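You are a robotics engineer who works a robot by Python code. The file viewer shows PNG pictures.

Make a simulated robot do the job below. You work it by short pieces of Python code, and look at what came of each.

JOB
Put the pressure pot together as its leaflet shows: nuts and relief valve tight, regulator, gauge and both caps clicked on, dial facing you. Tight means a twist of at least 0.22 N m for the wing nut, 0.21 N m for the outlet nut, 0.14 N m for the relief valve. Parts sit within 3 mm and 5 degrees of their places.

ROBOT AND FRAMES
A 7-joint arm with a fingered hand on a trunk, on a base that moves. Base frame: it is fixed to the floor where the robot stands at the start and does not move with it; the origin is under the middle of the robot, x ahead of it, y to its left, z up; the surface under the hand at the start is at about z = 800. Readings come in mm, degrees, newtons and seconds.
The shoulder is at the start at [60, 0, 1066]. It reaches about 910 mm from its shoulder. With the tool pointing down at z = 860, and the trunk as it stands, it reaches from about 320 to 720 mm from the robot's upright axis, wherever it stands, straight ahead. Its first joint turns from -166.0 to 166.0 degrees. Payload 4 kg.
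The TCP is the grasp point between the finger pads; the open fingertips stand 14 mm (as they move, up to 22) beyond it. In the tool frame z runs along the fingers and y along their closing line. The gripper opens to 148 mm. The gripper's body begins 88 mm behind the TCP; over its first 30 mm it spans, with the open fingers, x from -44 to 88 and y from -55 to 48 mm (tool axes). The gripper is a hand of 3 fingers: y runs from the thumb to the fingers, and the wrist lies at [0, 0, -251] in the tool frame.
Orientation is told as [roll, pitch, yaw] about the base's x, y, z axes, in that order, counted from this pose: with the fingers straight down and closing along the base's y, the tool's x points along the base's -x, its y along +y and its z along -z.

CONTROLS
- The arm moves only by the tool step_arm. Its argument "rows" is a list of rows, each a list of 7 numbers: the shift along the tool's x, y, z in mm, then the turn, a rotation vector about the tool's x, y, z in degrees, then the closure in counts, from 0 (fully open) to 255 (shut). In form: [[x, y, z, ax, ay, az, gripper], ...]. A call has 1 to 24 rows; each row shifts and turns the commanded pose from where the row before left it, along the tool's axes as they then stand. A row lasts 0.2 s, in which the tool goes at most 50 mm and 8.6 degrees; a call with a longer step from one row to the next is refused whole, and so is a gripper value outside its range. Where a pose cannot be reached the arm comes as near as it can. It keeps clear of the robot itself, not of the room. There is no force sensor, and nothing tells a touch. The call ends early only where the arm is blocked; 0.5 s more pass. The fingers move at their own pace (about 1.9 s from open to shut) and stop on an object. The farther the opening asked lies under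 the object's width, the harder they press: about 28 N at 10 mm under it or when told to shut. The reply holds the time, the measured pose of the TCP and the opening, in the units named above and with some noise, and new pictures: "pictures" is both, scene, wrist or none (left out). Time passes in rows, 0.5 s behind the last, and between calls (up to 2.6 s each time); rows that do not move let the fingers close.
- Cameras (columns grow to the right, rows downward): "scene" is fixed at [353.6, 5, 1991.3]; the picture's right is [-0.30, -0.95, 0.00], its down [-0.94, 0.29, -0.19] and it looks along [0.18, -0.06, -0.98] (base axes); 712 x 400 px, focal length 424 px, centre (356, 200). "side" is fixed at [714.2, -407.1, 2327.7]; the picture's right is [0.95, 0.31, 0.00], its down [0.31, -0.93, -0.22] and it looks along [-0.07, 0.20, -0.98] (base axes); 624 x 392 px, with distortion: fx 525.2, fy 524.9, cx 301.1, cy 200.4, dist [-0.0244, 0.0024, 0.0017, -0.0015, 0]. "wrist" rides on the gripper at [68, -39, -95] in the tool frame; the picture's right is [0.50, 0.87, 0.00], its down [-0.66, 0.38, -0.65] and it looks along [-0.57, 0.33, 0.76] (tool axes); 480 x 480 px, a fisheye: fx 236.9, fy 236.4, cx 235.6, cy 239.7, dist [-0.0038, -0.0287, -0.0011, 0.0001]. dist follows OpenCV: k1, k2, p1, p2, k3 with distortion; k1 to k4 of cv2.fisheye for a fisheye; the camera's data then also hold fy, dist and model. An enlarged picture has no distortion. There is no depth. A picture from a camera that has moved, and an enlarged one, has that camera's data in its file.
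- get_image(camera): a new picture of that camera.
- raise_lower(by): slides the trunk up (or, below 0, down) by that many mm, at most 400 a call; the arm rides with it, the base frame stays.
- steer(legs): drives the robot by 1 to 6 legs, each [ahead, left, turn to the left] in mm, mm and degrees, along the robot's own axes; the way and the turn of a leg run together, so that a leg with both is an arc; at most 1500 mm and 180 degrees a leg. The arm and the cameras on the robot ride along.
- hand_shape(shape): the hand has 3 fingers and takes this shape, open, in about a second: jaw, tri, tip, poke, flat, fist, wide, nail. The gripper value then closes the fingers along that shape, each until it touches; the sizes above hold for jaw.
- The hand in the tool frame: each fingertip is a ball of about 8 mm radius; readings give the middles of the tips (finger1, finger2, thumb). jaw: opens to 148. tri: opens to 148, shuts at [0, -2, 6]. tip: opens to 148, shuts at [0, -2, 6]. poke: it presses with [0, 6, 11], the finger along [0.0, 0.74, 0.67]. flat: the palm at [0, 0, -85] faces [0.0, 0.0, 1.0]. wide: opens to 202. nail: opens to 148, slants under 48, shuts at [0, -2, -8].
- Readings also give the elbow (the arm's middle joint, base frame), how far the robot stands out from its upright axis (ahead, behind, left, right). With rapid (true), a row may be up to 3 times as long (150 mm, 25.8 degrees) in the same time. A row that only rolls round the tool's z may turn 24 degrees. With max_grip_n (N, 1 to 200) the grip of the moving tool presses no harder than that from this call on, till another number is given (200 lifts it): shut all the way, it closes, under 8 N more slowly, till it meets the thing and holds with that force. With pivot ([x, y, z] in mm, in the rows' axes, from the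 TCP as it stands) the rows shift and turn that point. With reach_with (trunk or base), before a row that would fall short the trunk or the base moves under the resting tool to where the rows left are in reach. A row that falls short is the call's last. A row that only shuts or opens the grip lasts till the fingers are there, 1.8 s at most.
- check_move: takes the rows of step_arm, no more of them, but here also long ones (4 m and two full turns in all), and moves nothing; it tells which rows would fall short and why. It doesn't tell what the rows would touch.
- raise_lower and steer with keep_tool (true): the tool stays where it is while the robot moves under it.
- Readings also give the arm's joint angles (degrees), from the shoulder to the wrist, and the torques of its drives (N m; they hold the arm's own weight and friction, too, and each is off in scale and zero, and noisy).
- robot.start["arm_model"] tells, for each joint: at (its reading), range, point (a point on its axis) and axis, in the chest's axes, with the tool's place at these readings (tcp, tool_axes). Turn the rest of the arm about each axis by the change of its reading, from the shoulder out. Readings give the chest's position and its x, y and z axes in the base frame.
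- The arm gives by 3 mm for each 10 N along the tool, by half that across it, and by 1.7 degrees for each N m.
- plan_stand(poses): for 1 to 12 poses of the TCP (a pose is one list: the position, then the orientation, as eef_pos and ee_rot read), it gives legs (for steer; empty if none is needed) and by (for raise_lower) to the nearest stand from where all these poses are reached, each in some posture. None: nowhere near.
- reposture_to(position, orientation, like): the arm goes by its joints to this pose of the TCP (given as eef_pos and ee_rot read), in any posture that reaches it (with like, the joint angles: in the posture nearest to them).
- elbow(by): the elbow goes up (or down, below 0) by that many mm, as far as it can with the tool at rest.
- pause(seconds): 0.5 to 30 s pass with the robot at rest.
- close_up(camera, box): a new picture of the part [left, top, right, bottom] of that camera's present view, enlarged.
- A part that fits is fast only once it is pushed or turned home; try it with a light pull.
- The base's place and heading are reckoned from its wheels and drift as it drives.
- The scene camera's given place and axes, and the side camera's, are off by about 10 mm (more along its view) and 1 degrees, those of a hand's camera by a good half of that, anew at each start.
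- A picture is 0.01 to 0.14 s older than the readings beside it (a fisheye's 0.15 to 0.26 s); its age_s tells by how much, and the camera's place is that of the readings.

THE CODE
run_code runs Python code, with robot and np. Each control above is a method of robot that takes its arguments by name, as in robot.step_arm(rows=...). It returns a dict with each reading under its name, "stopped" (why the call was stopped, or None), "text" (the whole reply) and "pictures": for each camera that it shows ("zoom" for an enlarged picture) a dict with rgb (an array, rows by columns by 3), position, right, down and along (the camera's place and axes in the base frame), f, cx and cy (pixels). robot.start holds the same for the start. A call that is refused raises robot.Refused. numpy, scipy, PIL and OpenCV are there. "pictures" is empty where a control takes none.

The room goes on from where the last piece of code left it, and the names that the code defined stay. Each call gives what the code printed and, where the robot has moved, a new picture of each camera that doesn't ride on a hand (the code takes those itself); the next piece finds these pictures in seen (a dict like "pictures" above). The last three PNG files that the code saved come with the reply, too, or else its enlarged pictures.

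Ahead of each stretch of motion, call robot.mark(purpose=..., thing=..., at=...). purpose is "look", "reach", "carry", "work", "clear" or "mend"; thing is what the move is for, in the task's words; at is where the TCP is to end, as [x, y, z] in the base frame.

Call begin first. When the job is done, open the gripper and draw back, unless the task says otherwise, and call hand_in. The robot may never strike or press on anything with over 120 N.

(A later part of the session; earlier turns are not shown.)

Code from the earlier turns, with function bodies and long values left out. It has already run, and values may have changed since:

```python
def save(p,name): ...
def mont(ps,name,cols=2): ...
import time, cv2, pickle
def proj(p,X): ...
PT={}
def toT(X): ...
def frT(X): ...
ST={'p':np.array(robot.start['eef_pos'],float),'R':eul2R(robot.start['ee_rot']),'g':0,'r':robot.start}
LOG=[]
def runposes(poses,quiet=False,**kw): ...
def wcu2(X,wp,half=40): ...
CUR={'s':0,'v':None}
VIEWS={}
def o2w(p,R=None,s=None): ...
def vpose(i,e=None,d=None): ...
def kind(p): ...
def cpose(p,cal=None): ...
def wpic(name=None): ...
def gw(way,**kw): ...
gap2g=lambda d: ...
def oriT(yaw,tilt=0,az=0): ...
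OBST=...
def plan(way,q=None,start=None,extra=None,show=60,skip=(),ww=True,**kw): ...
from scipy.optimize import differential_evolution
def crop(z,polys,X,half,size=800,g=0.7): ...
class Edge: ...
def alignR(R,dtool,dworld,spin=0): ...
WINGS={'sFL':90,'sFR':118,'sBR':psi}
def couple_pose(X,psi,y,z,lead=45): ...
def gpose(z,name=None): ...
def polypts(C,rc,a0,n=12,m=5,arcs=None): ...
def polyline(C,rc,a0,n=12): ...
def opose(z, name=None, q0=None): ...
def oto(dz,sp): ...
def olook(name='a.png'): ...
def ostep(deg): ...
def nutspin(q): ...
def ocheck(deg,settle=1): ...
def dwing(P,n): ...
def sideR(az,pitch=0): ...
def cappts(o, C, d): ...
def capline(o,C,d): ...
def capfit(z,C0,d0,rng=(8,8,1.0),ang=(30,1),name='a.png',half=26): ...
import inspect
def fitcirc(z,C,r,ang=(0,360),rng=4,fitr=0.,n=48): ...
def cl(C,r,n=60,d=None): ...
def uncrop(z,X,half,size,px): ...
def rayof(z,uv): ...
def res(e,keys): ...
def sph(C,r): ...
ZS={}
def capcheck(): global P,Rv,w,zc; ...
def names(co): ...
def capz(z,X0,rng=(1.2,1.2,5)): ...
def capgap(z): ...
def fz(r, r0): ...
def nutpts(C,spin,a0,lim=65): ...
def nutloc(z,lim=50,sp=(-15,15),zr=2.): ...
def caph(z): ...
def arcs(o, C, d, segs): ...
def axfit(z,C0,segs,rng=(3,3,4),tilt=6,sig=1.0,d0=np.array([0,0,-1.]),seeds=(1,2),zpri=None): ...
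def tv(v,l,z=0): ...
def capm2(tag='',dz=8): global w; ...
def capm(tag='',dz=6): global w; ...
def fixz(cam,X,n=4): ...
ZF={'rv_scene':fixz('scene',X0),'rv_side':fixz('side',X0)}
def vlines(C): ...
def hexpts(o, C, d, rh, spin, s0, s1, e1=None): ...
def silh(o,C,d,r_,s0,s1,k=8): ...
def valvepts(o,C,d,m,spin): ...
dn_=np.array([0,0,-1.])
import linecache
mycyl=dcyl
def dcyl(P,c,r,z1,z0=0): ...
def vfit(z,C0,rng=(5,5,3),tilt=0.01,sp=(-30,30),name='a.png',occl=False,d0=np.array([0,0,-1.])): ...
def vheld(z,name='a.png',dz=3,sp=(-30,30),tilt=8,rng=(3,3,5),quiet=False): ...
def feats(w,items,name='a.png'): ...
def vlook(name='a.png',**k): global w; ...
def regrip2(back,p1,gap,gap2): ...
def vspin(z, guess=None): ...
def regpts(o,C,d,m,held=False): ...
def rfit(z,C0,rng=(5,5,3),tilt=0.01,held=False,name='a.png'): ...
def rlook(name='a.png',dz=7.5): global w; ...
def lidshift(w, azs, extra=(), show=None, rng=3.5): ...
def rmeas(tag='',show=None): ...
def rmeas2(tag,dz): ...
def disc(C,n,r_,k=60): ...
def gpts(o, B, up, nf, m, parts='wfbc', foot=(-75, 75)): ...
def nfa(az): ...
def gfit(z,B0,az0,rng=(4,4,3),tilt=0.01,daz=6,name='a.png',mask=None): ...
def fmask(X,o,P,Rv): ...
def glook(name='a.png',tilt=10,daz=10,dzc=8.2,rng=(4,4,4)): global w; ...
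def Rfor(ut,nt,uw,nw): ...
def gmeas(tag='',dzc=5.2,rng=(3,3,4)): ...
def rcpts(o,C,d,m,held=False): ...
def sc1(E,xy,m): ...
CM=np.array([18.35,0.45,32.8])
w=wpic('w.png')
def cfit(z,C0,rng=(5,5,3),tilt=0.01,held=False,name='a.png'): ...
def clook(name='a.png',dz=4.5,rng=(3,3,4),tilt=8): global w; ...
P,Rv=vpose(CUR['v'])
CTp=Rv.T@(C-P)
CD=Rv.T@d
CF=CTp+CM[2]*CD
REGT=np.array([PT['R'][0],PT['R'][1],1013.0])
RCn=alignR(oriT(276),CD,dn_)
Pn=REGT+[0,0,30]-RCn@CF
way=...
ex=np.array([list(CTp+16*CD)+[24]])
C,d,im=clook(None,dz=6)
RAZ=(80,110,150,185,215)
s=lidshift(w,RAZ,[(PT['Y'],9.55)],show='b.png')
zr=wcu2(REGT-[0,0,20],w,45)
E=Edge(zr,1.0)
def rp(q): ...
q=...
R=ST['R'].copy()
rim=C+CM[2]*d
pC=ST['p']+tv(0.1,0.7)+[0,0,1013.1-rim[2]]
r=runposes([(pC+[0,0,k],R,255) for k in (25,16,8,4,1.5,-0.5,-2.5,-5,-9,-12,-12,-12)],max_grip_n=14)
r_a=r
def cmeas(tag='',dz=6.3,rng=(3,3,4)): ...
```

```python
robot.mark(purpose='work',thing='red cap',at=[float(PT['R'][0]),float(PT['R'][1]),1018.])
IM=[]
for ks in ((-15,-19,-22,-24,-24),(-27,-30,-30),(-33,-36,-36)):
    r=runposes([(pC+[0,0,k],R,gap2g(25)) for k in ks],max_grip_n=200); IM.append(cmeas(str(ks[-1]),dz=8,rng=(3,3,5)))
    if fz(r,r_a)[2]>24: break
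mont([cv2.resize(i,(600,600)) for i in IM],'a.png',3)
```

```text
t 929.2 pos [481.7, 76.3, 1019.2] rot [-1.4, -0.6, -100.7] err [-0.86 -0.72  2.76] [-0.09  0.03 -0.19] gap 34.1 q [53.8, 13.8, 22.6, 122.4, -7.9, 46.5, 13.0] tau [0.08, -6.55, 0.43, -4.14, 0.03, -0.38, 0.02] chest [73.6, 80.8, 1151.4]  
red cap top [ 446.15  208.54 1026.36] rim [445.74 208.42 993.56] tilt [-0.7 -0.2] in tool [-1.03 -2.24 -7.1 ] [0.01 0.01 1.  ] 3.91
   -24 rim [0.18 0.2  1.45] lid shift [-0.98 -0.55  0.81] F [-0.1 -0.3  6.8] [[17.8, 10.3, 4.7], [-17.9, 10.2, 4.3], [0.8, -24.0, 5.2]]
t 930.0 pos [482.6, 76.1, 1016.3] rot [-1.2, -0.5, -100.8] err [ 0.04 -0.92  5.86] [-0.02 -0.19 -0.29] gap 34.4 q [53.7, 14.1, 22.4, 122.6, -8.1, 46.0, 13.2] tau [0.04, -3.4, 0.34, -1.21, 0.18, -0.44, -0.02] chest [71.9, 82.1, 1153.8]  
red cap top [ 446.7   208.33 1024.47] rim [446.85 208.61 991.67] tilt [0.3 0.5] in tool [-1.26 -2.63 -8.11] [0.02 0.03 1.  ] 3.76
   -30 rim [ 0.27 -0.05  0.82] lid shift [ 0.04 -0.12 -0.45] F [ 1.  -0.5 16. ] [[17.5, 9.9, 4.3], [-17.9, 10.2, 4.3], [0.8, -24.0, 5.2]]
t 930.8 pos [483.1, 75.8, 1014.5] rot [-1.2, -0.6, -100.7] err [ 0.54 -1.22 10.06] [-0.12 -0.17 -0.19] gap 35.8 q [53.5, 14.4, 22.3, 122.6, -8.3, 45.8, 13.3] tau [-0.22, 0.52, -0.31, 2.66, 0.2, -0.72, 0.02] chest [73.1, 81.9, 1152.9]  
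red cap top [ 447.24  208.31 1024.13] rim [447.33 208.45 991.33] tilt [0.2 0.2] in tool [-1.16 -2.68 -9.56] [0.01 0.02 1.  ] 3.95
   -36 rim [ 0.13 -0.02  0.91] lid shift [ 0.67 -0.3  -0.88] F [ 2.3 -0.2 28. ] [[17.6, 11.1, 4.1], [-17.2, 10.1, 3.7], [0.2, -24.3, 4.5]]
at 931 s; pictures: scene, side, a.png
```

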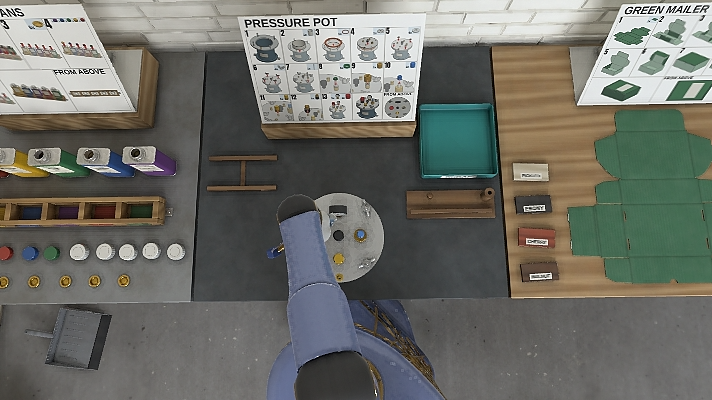

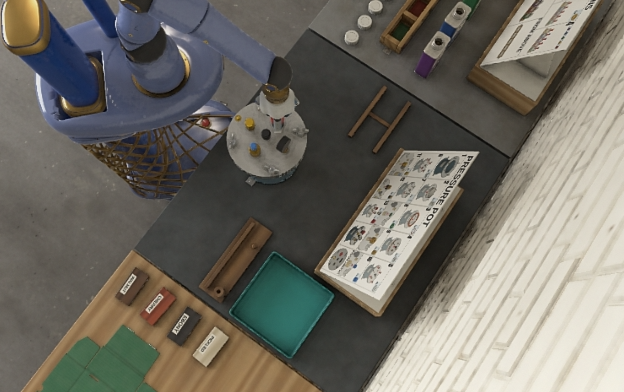

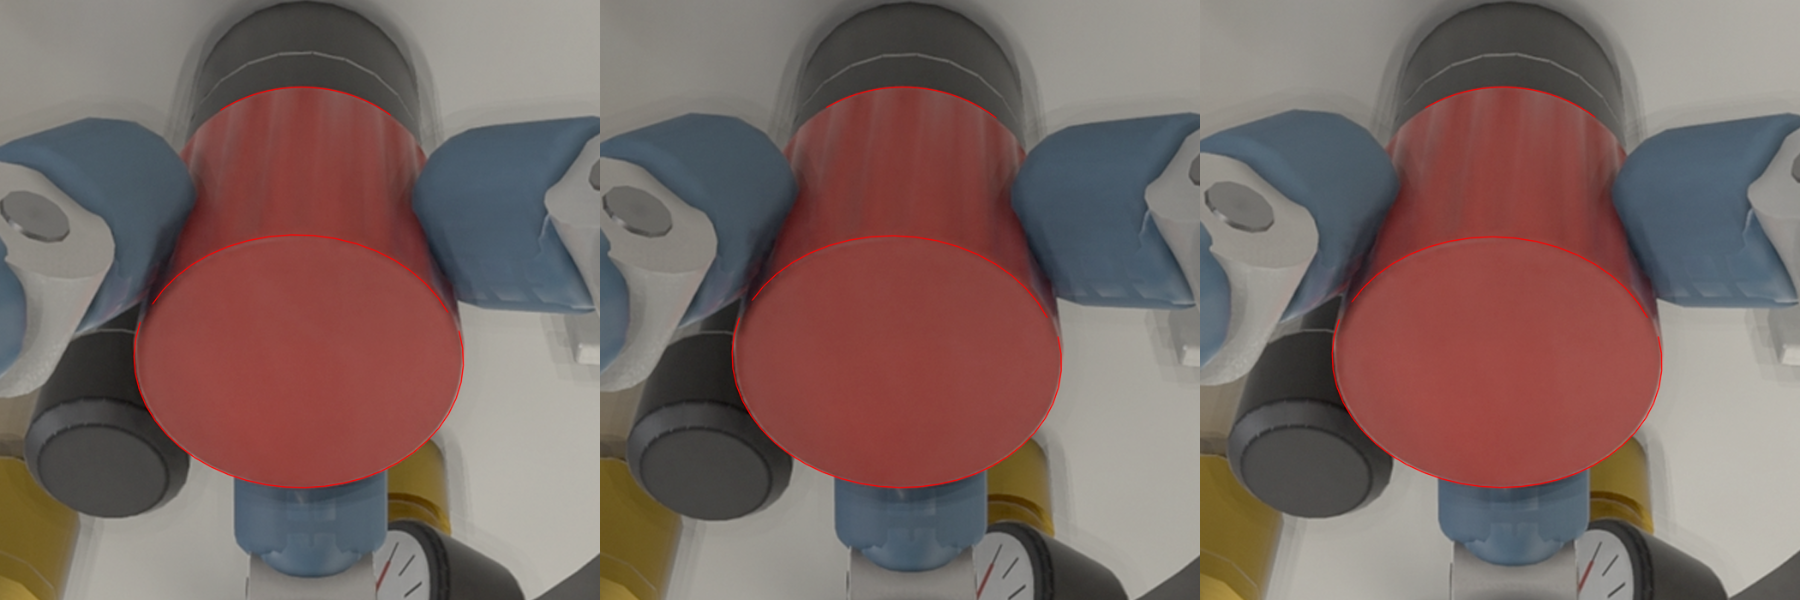

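```python
r=runposes([(pC+[0,0,k],R,gap2g(25)) for k in (-32,-27,-25,-24.5)],quiet=True)
r=runposes([(pC+[0,0,-24.5],R,255)],max_grip_n=4); IM=[cmeas('4 N grip',dz=8,rng=(3,3,5))]
r=runposes([(pC+[0,0,k],R,255) for k in (-23,-21,-19,-17,-15.5,-15.5,-15.5)],max_grip_n=4); IM.append(cmeas('pull',dz=4,rng=(3,3,6))); mont(IM,'a.png')
```

```text
t 932.4 pos [482.7, 76.1, 1017.4] rot [-1.3, -0.6, -100.9] err [ 0.14 -0.92  1.46] [-0.1  -0.07 -0.39] gap 34.9 q [53.6, 13.9, 22.3, 122.5, -7.9, 46.3, 13.0] tau [0.32, -7.6, 0.68, -4.96, 0.22, -0.02, -0.04] chest [74.6, 81.6, 1153.1]  
red cap top [ 446.39  208.49 1025.31] rim [446.5  208.65 992.51] tilt [0.2 0.3] in tool [-1.11 -3.03 -7.83] [0.01 0.03 1.  ] 3.79
   4 N grip rim [0.35 0.02 1.11] lid shift [-0.38 -0.14  0.1 ] F [ 0.4 -0.2  3.1] [[18.9, 11.1, 4.8], [-18.7, 10.9, 4.6], [-0.3, -25.9, 4.7]]
t 934.0 pos [483.1, 75.3, 1023.1] rot [-1.4, -0.6, -100.9] err [ 0.54 -1.72 -1.84] [-0.09  0.03 -0.39] gap 33.6 q [53.7, 13.2, 22.3, 122.1, -7.4, 47.4, 12.5] tau [0.19, -10.17, 0.88, -7.82, 0.06, 0.12, -0.02] chest [75.1, 81.6, 1153.1]  
red cap top [ 447.05  207.66 1024.75] rim [447.09 207.94 991.95] tilt [0.1 0.5] in tool [-1.22 -2.86 -1.57] [0.02 0.03 1.  ] 3.84
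   pull rim [ 0.55 -0.05  0.98] lid shift [ 0.   -0.79 -0.33] F [-1.  -0.5 -4.7] [[19.8, 11.2, 6.0], [-18.5, 11.4, 5.9], [0.0, -27.0, 6.5]]
at 934 s; pictures: scene, side, a.png
```

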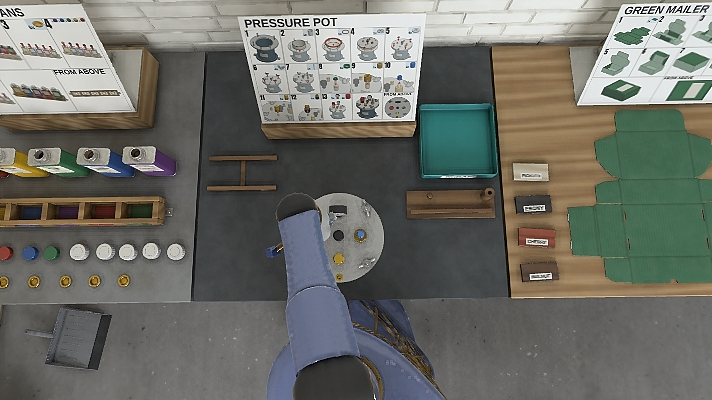

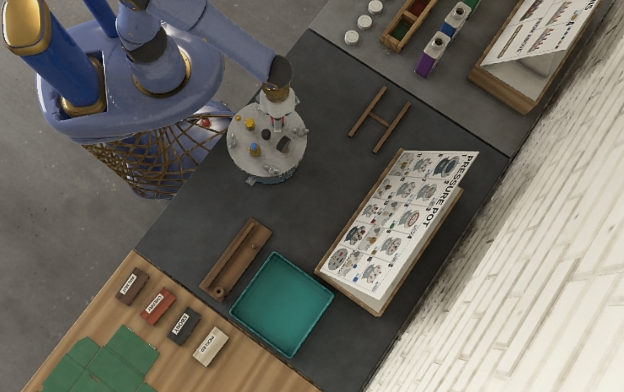

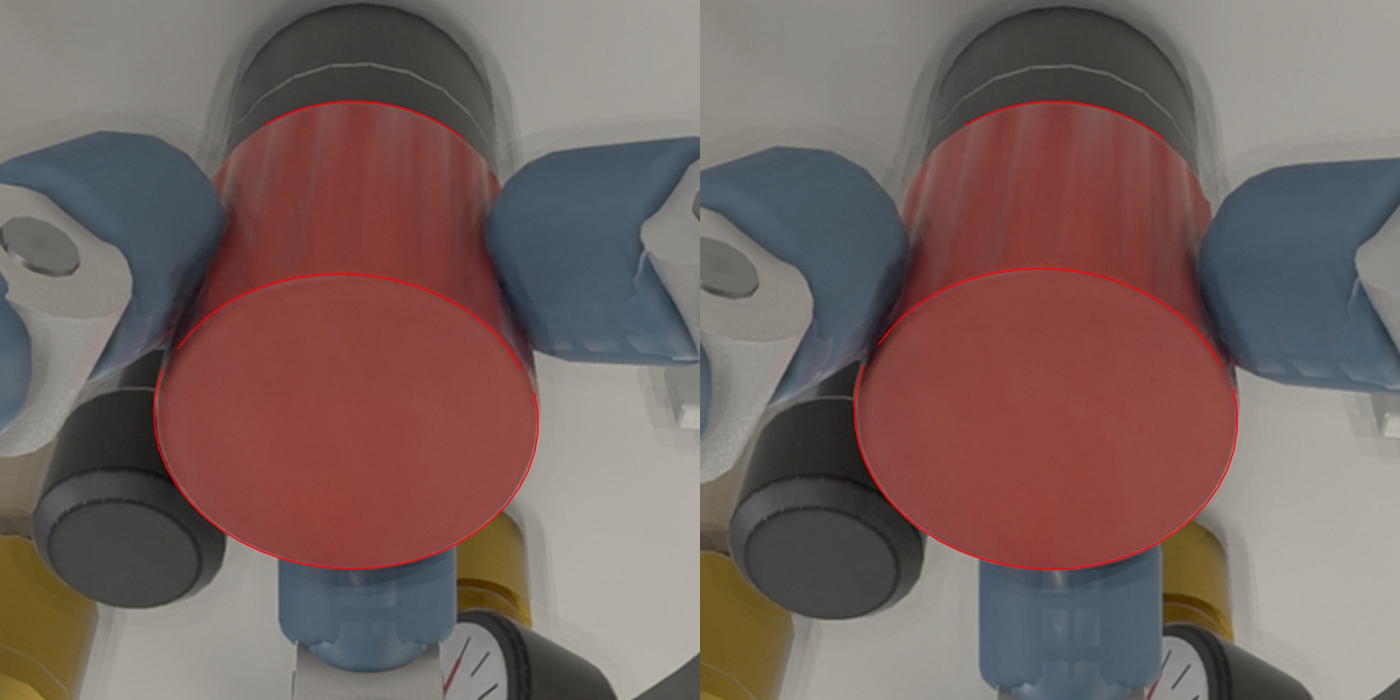

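```python
OBST['redc']=mycyl((446.7,208.8),18.4,991,1025)
Pc,Rc_=o2w(ST['p'],ST['R']); Pend=frT([385,335,1135.])
way=[(Pc+[0,0,36],oriT(276),gap2g(54),14),(frT([430,245,1110]),oriT(276),gap2g(100),35),(Pend,oriT(280),0,30)]
ps,Q=plan(way,start=(ST['p'],ST['R'],gap2g(48)),show=50)
ck=gw(way,check=True); print(ck)
robot.mark(purpose='clear',thing='pressure pot',at=[float(x) for x in Pend])
r=runposes([(ST['p'].copy(),ST['R'].copy(),gap2g(48))],max_grip_n=200,quiet=True)
r=gw(way,settle=3)
w=wpic('w.png')
zf=wcu2(frT([447,156,985]),w,95); save(zf,'z.png')
```

```text
rows 9 q end [ 36.   0.  25. 115.  -0.  65.  24.] qmin [ 36.  -0.  20. 115.  -6.  48.   9.] qmax [ 53.  12.  25. 122.   0.  65.  24.] {'pot': (28.1, 'f2tip', 0), 'studs': (45.7, 'thtip', 0), 'wings': (44.1, 'thtip', 0), 'knob': (26.7, 'f2tip', 0), 'valve': (43.4, 'thtip', 0), 'regu': (12.9, 'thtip', 0), 'gaug': (20.4, 'f2link', 0), 'redc': (4.2, 'thtip', 0)}
every row is in reach
fingertips at the last pose, as now bent (base frame): [[471.0, 231.0, 1128.0], [466.0, 194.0, 1128.0], [431.0, 217.0, 1128.0]]
t 938.0 pos [455.1, 213.6, 1135.7] rot [-0.2, -0.2, -96.7] err [-1.72 -0.77  0.7 ] [-0.18  0.22 -0.18] gap 147.1 q [42.1, 0.6, 31.5, 114.6, -0.4, 65.2, 24.7] tau [0.36, -5.77, -0.08, -7.2, 0.11, 0.02, -0.04] chest [74.7, 81.7, 1153.1]
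at 938 s; pictures: scene, side, w.png, z.png
```

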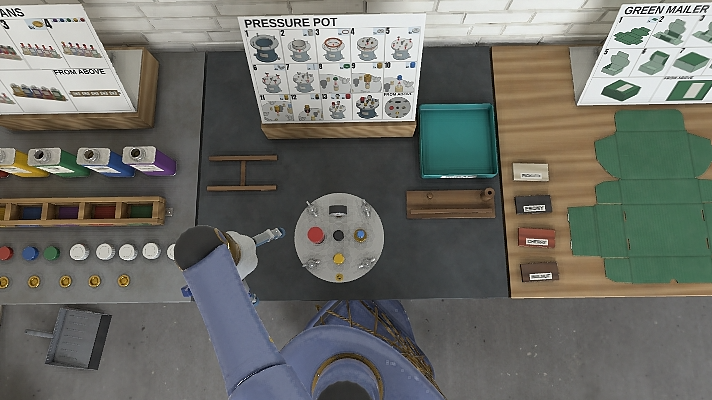

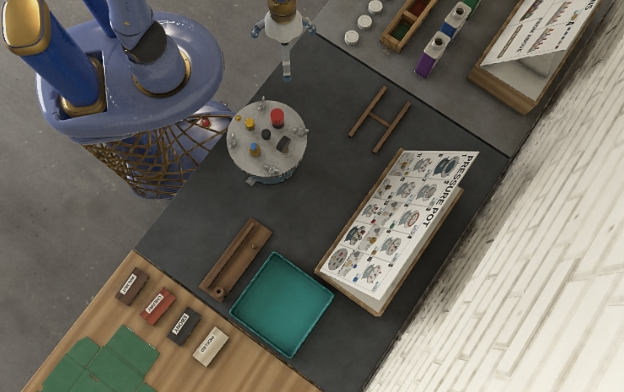

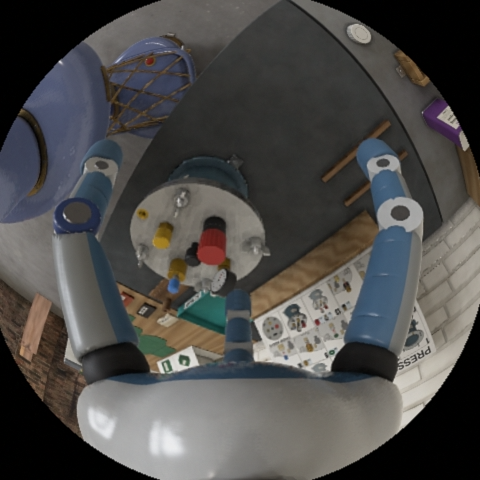

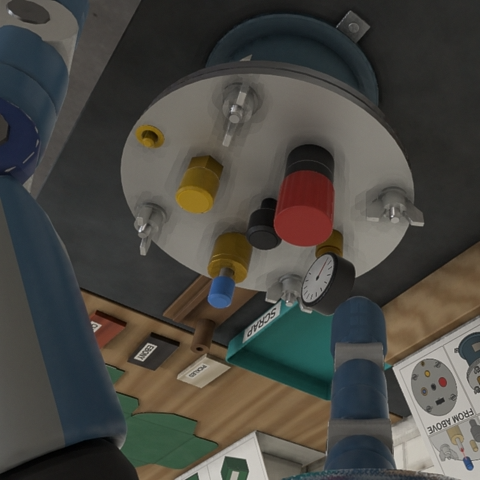

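```python
s=lidshift(w,(60,90,120,150,180,210),[(PT['Y']+frT([0.2,-0.7,0]),9.55)]); print('lid shift',toT(s).round(2))
z1=wcu2(frT([445.8,105.4,1005]),w,40); N,sp,X=nutloc(z1,80,(-3,3),3.); o=cpose(z1)[0]
Cb,dn,sc_=capz(z1,np.array([N[0],N[1],N[2]+29]),rng=(0.6,0.6,4)); print('nut',toT(N-s).round(2),'spin',round(sp,1),'blue cap top',toT(Cb-s).round(2),'over nut %.2f'%(Cb[2]-N[2]))
im1=crop(z1,capline(o,Cb,dn_)+[X[i:i+7] for i in range(0,len(X),7)],N+[0,0,5],40,620)
Cr,dr,im2=cfit(wcu2(REGT,w,45),np.array([REGT[0],REGT[1],1025.])+s,rng=(2,2,3),tilt=3,name=None); print('red cap top',toT(Cr-s).round(2))
B,up,nf,im3=gfit(wcu2(frT([504.5,157,1000]),w,45),np.array([PT['G'][0],PT['G'][1],961.3])+s,180,rng=(2,2,2),tilt=3,daz=6,name=None); print('gauge foot',toT(B-s).round(2))
mont([im1,cv2.resize(im2,(620,620)),cv2.resize(im3,(620,620))],'a.png',3)
zs=fixz('scene',frT([447,156,975])); 
def wl(k,a): return np.array([PT['s'+k]+frT([np.cos(np.radians(a)),np.sin(np.radians(a)),0])*t for t in (-22,22)])
imA=crop(zs,[wl('FL',89),wl('FR',118),wl('BR',0),wl('BL',17)],frT([447,156,975]),125,900)
zs2=fixz('side',frT([447,156,975])); imB=crop(zs2,[],frT([447,156,975]),125,900)
mont([imA,imB],'b.png')
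a=np.asarray(robot.start['pictures']['scene']['rgb']); b=np.asarray(robot.get_image(camera='scene')['pictures']['scene']['rgb'])
c=np.asarray(robot.start['pictures']['side']['rgb']) if 'side' in robot.start['pictures'] else a; d_=np.asarray(robot.get_image(camera='side')['pictures']['side']['rgb'])
mont([a,b,c,d_],'c.png',2)
```

```text
lid shift [-1.57 -1.34  0.71]
nut [445.42 107.34 996.88] spin -0.6 blue cap top [ 445.52  106.75 1025.46] over nut 28.58
red cap top [ 444.91  207.76 1026.18] rim [445.21 207.84 993.38] tilt [0.5 0.1] in tool [-134.24   39.33  109.85] [0.   0.01 1.  ] 3.79
red cap top [ 446.48  209.09 1025.47]
gauge foot [503.37 155.22 961.6 ] tilt [ 0.3 -0.3] az 179.6 | disc centre in tool [-196.21   88.21  128.18] foot in tool [-195.75   88.2   174.48] 3.68
gauge foot [504.94 156.56 960.89]
at 938 s; pictures: a.png, b.png, c.png
```

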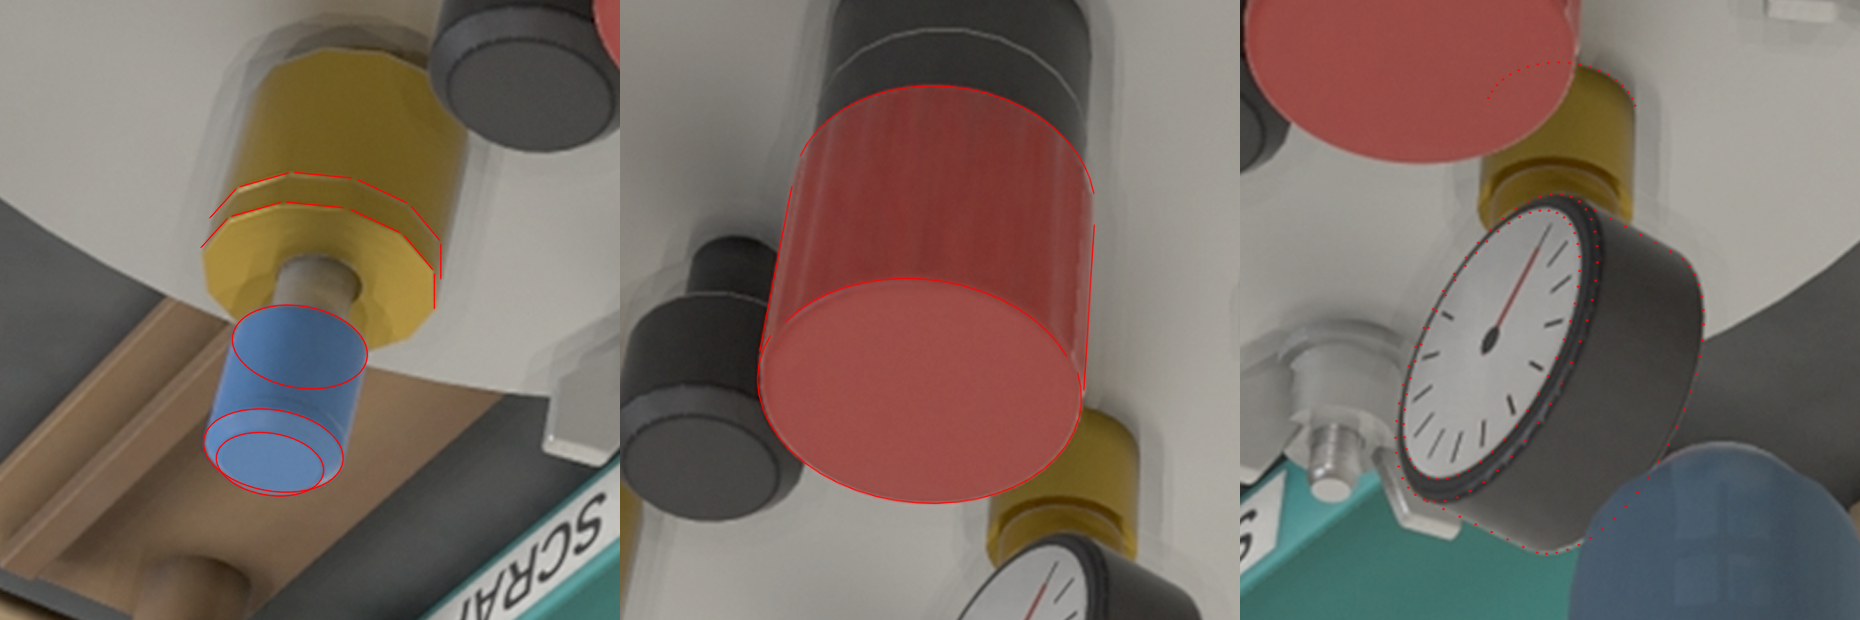

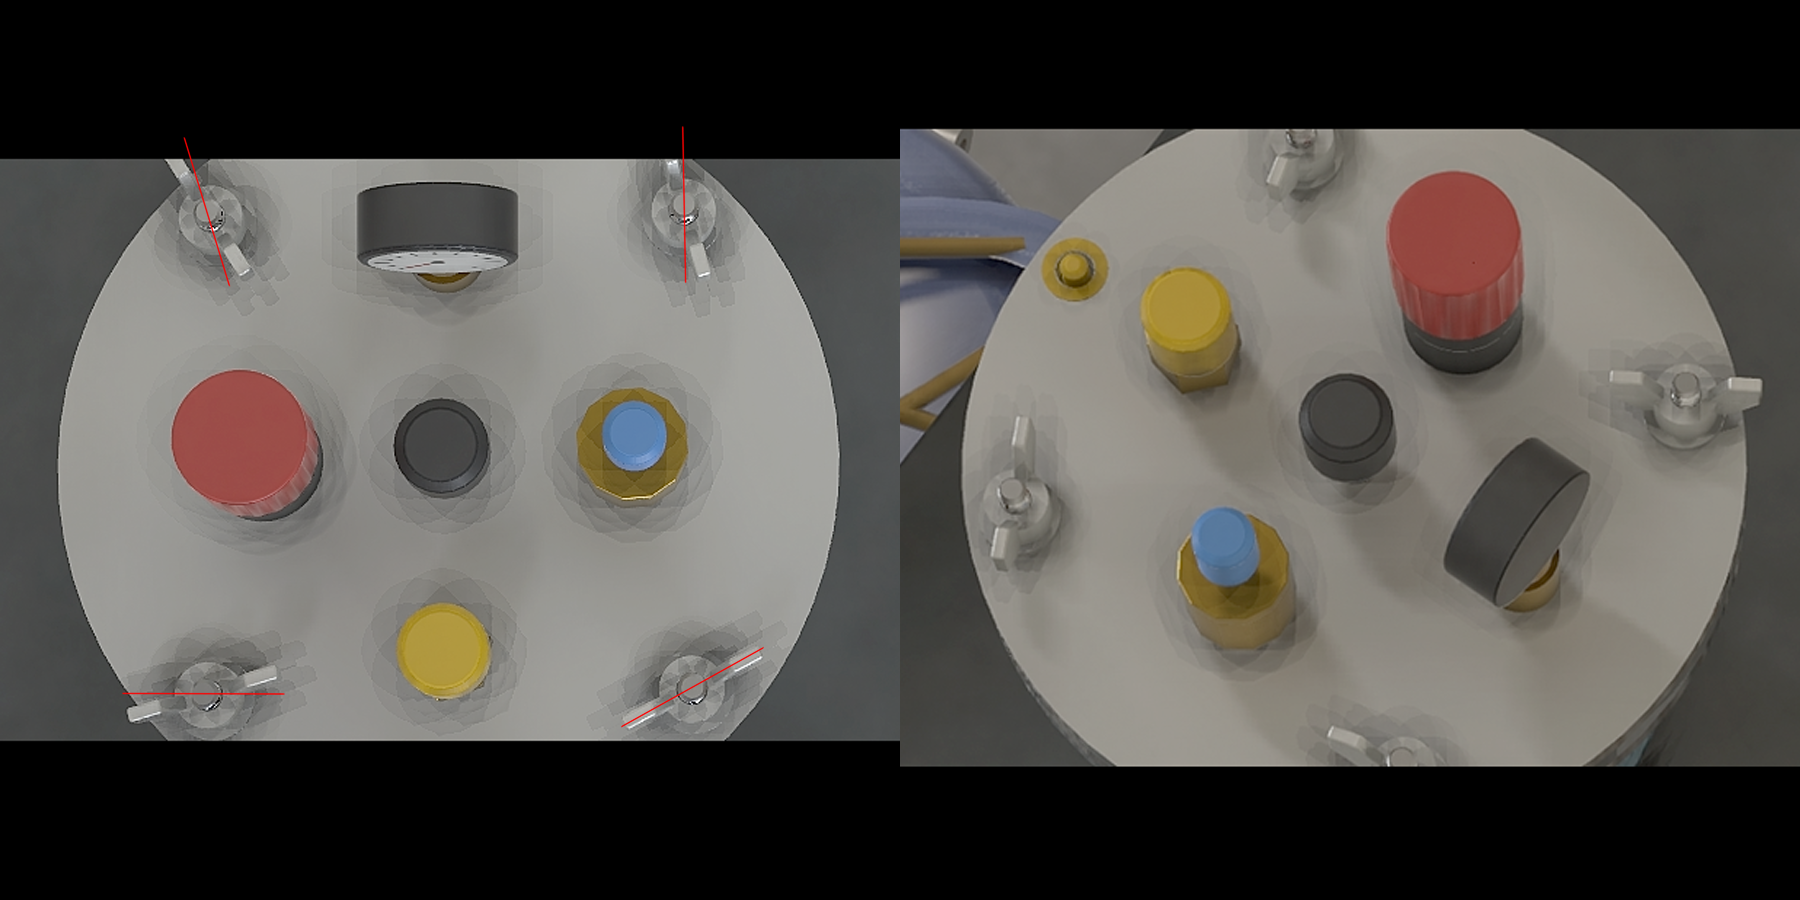

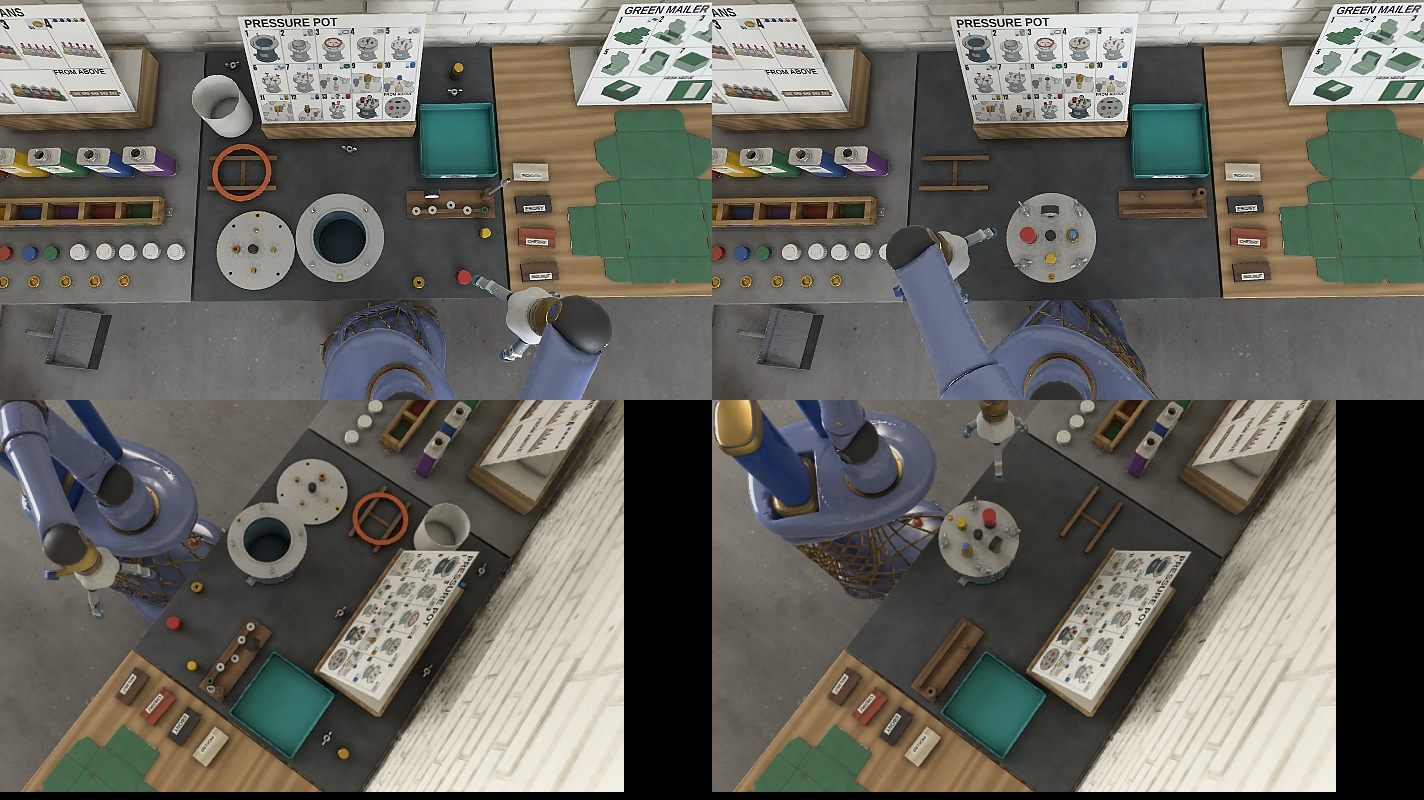

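```python
print(WINGS); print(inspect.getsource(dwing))
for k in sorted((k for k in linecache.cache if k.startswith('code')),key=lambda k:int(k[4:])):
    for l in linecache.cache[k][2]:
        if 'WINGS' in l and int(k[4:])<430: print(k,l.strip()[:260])
import glob,os
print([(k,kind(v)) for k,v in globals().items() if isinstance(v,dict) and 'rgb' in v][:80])
```

```text
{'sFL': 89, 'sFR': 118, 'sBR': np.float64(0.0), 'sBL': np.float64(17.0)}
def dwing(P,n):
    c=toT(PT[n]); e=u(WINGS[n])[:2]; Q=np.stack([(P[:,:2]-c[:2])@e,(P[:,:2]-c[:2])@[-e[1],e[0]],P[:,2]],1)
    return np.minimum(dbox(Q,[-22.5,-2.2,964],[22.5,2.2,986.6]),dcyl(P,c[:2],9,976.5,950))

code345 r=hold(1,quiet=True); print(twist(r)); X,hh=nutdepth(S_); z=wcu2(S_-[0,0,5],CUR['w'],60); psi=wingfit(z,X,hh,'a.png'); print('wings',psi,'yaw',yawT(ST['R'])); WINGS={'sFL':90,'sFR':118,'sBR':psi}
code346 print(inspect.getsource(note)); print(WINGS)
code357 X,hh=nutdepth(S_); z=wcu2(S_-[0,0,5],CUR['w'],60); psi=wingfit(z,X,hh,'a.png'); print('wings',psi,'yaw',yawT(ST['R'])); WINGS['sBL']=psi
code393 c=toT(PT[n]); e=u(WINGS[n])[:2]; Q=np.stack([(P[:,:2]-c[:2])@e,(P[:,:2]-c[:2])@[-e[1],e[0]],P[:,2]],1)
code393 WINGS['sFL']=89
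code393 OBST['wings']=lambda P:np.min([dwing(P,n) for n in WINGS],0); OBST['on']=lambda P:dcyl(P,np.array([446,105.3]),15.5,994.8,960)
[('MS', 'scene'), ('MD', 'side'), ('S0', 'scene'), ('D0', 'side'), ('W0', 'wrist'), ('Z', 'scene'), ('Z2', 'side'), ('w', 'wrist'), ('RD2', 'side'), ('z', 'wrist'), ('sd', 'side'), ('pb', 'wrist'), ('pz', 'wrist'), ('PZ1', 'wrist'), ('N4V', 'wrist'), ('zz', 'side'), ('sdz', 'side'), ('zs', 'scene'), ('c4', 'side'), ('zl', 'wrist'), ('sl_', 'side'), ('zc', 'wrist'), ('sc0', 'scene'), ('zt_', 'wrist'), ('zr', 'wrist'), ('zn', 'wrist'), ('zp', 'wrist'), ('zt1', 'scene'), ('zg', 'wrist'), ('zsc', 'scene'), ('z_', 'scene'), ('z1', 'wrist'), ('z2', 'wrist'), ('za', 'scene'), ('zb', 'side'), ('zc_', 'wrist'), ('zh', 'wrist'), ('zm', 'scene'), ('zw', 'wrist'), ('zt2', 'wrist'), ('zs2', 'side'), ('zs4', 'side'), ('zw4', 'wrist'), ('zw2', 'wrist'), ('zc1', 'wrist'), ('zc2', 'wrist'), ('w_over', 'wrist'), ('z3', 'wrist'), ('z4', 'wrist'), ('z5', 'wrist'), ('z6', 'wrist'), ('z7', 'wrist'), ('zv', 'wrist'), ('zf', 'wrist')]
at 938 s; pictures: none, as the robot has not moved
```

```python
Xc=frT([447,156,975]); ims=[]; nm=[]
cands={k:v for k,v in globals().items() if isinstance(v,dict) and 'rgb' in v and kind(v) in ('scene','side')}; cands['lid_scene']=ZF['lid_scene']; cands['ZSscene']=ZS['scene']
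for k,v in cands.items():
    try:
        uv=proj(v,Xc)[0]; H,W=np.asarray(v['rgb']).shape[:2]
        if 0<uv[0]<W and 0<uv[1]<H and v['f']>900:
            im=crop(v,[wl('FL',106),wl('FR',118),wl('BR',17),wl('BL',34)],Xc,115,480); cv2.putText(im,k,(5,20),0,0.7,(255,255,0),2); ims.append(im); nm.append(k)
    except Exception as ex_: print(k,ex_)
print(nm); mont(ims[:12],'a.png',4)
```

```text
['MS', 'MD', 'RD2', 'sd', 'zs', 'zs2', 'lid_scene', 'ZSscene']
at 938 s; pictures: a.png
```

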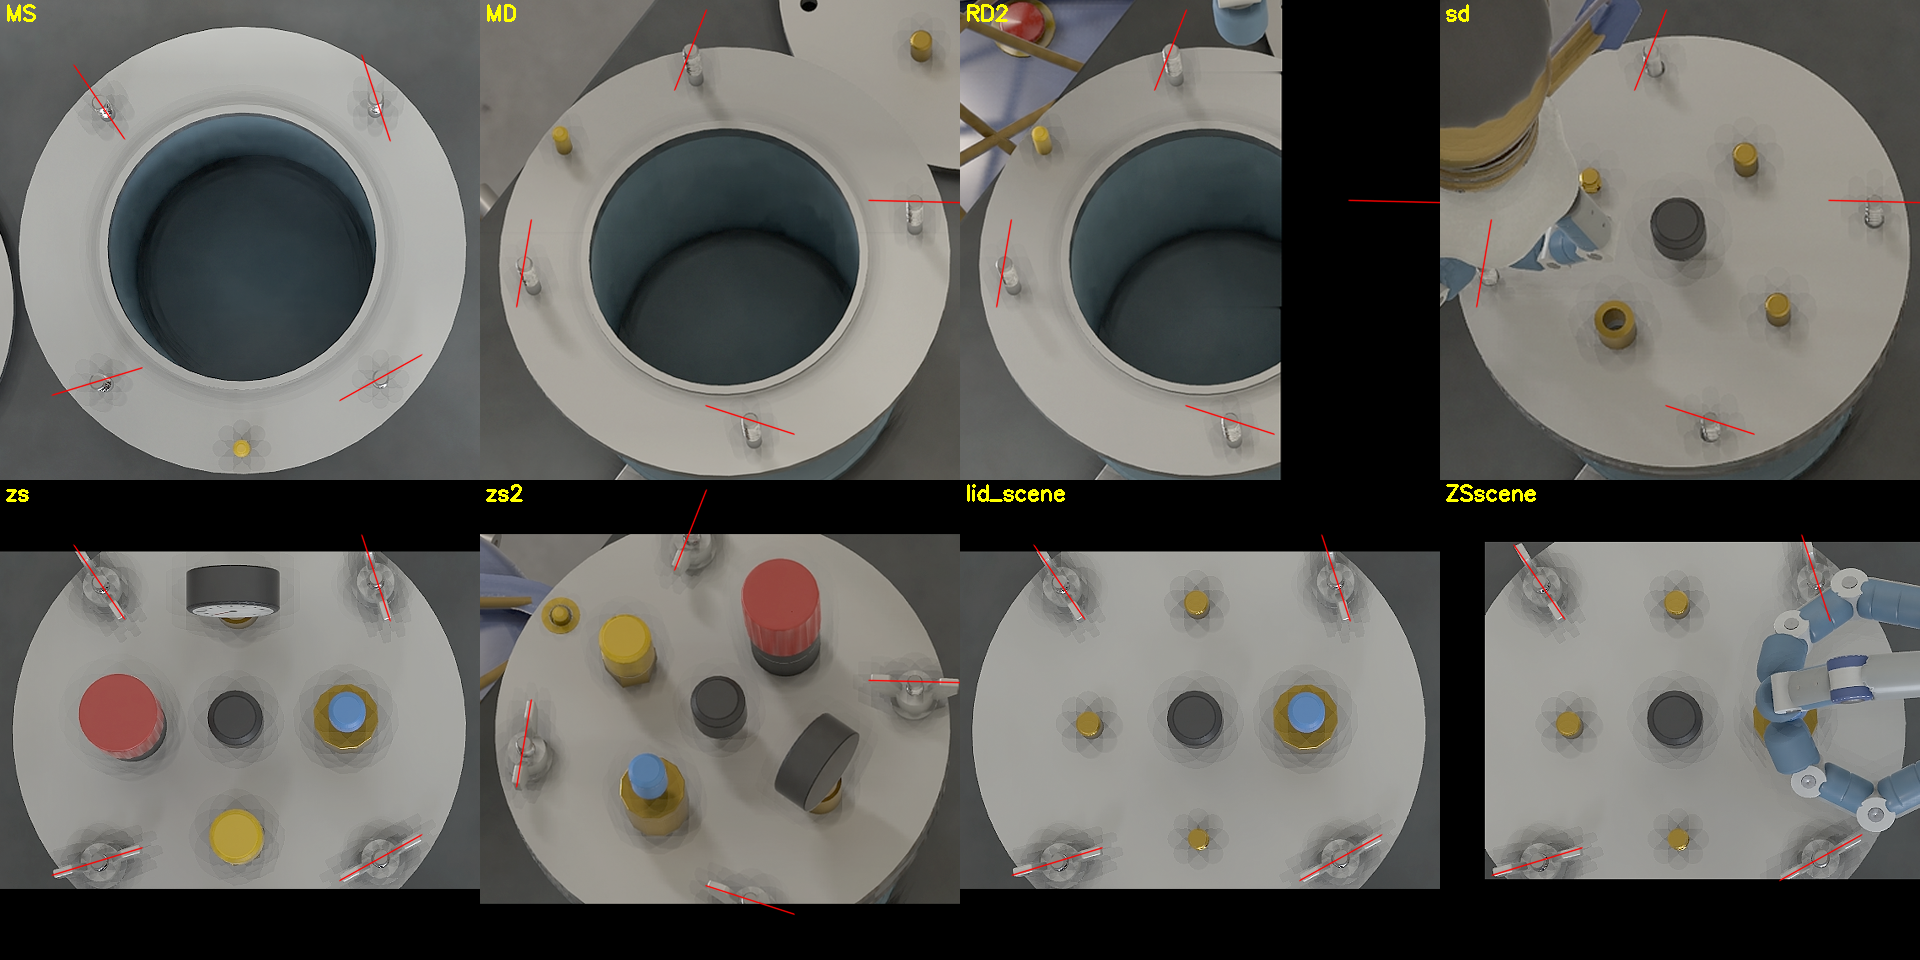

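```python
ks=sorted((k for k in linecache.cache if k.startswith('code')),key=lambda k:int(k[4:]))
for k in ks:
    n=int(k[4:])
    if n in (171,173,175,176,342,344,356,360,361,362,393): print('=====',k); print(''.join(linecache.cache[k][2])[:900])
pics=[]
def walk(name,v,dep=0):
    if isinstance(v,dict):
        if 'rgb' in v: pics.append((name,v))
        elif dep<2:
            for a,b in v.items(): walk(name+'.'+str(a),b,dep+1)
    elif isinstance(v,(list,tuple)) and dep<2 and len(v)<50:
        for a,b in enumerate(v): walk(name+'.'+str(a),b,dep+1)
for k,v in list(globals().items()):
    if k not in ('G_','pics','cands') and not k.startswith('__'): walk(k,v)
print(len(VIEWS),sorted((v['view'],n) for n,v in pics if 'view' in v))
```

```text
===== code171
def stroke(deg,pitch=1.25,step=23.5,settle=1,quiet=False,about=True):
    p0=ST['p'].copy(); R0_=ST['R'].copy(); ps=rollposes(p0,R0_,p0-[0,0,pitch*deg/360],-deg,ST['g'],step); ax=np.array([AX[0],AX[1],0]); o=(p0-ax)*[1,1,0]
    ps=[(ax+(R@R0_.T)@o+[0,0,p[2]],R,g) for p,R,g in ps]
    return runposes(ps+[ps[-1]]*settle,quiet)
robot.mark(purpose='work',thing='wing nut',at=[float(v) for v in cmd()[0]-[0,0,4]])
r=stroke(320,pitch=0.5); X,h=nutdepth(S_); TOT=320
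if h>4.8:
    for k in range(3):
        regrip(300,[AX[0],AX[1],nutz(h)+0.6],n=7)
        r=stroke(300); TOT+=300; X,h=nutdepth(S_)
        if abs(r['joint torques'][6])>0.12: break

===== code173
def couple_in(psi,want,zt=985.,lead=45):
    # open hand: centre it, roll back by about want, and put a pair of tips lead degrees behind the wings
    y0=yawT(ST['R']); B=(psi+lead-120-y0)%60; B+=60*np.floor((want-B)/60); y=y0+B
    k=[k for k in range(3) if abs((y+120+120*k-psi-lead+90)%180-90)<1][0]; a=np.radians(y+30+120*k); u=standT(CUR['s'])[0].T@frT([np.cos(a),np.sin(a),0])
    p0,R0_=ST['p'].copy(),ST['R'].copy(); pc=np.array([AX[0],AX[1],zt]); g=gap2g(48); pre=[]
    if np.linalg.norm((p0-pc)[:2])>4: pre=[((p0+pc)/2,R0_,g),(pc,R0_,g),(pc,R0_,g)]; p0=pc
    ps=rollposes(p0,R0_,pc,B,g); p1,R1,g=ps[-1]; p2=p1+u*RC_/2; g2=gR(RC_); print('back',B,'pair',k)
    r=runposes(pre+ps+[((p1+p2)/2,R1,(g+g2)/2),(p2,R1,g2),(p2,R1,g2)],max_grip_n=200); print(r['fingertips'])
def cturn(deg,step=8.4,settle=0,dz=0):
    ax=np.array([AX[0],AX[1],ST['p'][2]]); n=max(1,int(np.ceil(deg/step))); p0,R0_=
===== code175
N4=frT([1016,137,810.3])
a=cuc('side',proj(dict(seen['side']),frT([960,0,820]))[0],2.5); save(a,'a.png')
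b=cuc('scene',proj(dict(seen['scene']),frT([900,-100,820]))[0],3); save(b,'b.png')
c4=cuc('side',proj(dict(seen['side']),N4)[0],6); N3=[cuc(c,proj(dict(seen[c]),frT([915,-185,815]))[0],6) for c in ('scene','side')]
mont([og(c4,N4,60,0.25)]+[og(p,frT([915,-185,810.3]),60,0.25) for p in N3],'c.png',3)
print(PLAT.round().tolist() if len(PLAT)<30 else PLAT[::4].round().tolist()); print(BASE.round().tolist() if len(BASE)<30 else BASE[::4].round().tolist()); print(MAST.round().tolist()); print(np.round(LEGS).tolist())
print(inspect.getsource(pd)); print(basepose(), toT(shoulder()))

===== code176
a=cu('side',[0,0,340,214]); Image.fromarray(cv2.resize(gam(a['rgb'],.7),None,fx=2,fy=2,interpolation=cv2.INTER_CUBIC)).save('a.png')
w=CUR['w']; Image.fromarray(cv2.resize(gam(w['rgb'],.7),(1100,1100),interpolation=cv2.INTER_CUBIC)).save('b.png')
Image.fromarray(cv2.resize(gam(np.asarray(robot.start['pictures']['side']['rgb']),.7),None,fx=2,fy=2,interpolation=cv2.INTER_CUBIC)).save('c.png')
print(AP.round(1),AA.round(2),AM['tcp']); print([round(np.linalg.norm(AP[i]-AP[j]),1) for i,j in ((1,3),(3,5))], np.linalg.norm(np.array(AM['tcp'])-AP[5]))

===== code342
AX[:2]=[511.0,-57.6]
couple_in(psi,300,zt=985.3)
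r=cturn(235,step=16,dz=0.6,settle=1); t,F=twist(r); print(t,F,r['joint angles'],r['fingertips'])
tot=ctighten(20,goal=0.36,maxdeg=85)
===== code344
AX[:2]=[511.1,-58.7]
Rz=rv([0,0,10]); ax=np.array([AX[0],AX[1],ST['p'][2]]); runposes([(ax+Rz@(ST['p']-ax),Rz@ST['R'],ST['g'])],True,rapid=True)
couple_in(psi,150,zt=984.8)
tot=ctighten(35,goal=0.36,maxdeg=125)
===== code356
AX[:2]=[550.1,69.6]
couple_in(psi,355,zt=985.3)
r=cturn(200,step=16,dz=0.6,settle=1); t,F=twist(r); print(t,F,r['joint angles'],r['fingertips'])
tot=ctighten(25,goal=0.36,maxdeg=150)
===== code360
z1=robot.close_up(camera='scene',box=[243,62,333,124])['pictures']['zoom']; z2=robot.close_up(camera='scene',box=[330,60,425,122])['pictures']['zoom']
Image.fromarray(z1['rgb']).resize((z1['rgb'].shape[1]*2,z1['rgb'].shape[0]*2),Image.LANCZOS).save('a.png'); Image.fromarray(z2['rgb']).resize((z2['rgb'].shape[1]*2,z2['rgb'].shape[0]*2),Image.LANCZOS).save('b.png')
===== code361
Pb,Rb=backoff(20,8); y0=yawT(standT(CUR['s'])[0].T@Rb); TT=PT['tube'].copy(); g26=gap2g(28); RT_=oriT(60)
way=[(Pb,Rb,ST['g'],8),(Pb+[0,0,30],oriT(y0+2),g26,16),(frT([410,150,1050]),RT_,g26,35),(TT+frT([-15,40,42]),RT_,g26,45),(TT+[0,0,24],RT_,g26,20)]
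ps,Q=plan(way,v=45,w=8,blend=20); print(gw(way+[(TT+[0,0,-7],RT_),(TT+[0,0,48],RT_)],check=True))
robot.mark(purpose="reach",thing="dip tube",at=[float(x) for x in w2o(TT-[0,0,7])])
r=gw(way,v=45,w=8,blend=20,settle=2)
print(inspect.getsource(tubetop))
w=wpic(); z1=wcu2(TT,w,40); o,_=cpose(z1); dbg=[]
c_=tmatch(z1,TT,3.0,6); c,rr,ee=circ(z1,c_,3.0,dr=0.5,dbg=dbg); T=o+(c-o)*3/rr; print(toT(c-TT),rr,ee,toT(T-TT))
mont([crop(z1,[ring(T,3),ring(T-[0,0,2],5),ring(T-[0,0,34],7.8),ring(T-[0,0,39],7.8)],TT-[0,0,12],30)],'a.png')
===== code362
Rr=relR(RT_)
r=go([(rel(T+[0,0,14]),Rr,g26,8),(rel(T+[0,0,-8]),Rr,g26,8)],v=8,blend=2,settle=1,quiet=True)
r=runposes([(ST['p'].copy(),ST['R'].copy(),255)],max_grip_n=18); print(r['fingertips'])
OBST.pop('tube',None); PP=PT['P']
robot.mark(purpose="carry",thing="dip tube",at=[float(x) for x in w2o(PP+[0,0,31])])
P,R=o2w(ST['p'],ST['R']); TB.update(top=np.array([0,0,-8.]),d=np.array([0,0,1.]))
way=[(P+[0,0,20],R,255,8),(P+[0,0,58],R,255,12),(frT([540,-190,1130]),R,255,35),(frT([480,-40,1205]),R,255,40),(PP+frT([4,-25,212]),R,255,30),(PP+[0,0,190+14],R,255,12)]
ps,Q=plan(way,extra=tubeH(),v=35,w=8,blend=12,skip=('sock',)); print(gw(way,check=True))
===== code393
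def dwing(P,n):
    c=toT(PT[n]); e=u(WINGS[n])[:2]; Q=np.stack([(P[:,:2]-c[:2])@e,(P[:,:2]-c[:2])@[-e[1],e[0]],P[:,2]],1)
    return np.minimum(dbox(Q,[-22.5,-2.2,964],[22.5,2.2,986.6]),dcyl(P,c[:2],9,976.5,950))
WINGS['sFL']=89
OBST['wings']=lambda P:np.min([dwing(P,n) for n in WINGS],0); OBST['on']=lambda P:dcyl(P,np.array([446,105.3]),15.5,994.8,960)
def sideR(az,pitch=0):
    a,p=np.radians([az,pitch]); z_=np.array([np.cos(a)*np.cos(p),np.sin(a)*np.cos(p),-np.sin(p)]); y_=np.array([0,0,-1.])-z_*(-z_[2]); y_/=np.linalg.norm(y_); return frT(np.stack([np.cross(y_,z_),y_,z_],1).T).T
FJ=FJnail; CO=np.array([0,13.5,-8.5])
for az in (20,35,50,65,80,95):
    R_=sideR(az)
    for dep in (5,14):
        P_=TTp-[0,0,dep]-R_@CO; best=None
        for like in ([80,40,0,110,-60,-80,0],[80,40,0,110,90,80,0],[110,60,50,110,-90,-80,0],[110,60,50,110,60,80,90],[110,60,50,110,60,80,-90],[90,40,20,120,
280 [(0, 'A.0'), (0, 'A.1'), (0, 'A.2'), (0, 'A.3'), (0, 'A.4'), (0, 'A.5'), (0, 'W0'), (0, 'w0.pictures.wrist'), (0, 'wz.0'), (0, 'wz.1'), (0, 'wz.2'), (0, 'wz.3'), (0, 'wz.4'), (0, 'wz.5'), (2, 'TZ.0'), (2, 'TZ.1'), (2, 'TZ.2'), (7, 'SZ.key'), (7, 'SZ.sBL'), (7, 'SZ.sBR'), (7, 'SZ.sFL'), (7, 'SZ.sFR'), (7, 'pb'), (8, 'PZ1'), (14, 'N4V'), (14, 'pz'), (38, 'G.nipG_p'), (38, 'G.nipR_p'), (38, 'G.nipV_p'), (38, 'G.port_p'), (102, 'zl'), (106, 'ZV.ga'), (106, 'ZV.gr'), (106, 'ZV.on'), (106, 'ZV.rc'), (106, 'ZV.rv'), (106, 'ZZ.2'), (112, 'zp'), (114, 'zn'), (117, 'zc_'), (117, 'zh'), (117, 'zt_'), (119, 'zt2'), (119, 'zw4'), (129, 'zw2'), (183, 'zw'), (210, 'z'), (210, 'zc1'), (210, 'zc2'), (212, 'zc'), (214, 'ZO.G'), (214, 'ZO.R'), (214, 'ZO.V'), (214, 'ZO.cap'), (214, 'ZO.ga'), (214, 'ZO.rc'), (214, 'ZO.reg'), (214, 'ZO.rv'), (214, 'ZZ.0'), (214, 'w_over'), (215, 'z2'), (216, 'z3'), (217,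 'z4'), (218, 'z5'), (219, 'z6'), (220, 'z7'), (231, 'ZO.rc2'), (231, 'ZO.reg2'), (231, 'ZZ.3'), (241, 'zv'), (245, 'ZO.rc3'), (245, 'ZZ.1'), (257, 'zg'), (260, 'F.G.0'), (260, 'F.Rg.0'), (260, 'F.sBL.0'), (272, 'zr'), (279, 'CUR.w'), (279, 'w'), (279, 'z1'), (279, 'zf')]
at 938 s; pictures: none, as the robot has not moved
```

```python
print(len(LOG),type(LOG[0]))
def stud_of(r):
    p=np.array(r['eef_pos'],float)
    return p
rows=[]
for i,r in enumerate(LOG):
    if not isinstance(r,dict): print(r); break
    if abs(r['joint torques'][6])>0.1 and 975<r['eef_pos'][2]<1000: rows.append(i)
print(rows)
```

```text
484 <class 'dict'>
[143, 145, 150, 151, 152, 153, 154, 155, 176, 177, 178, 275, 276, 277, 278, 279, 282, 283, 284, 285, 313, 314, 315, 316, 320, 365, 368, 371, 372, 373, 374, 375, 379, 380, 381, 382, 437, 438]
at 938 s; pictures: none, as the robot has not moved
```

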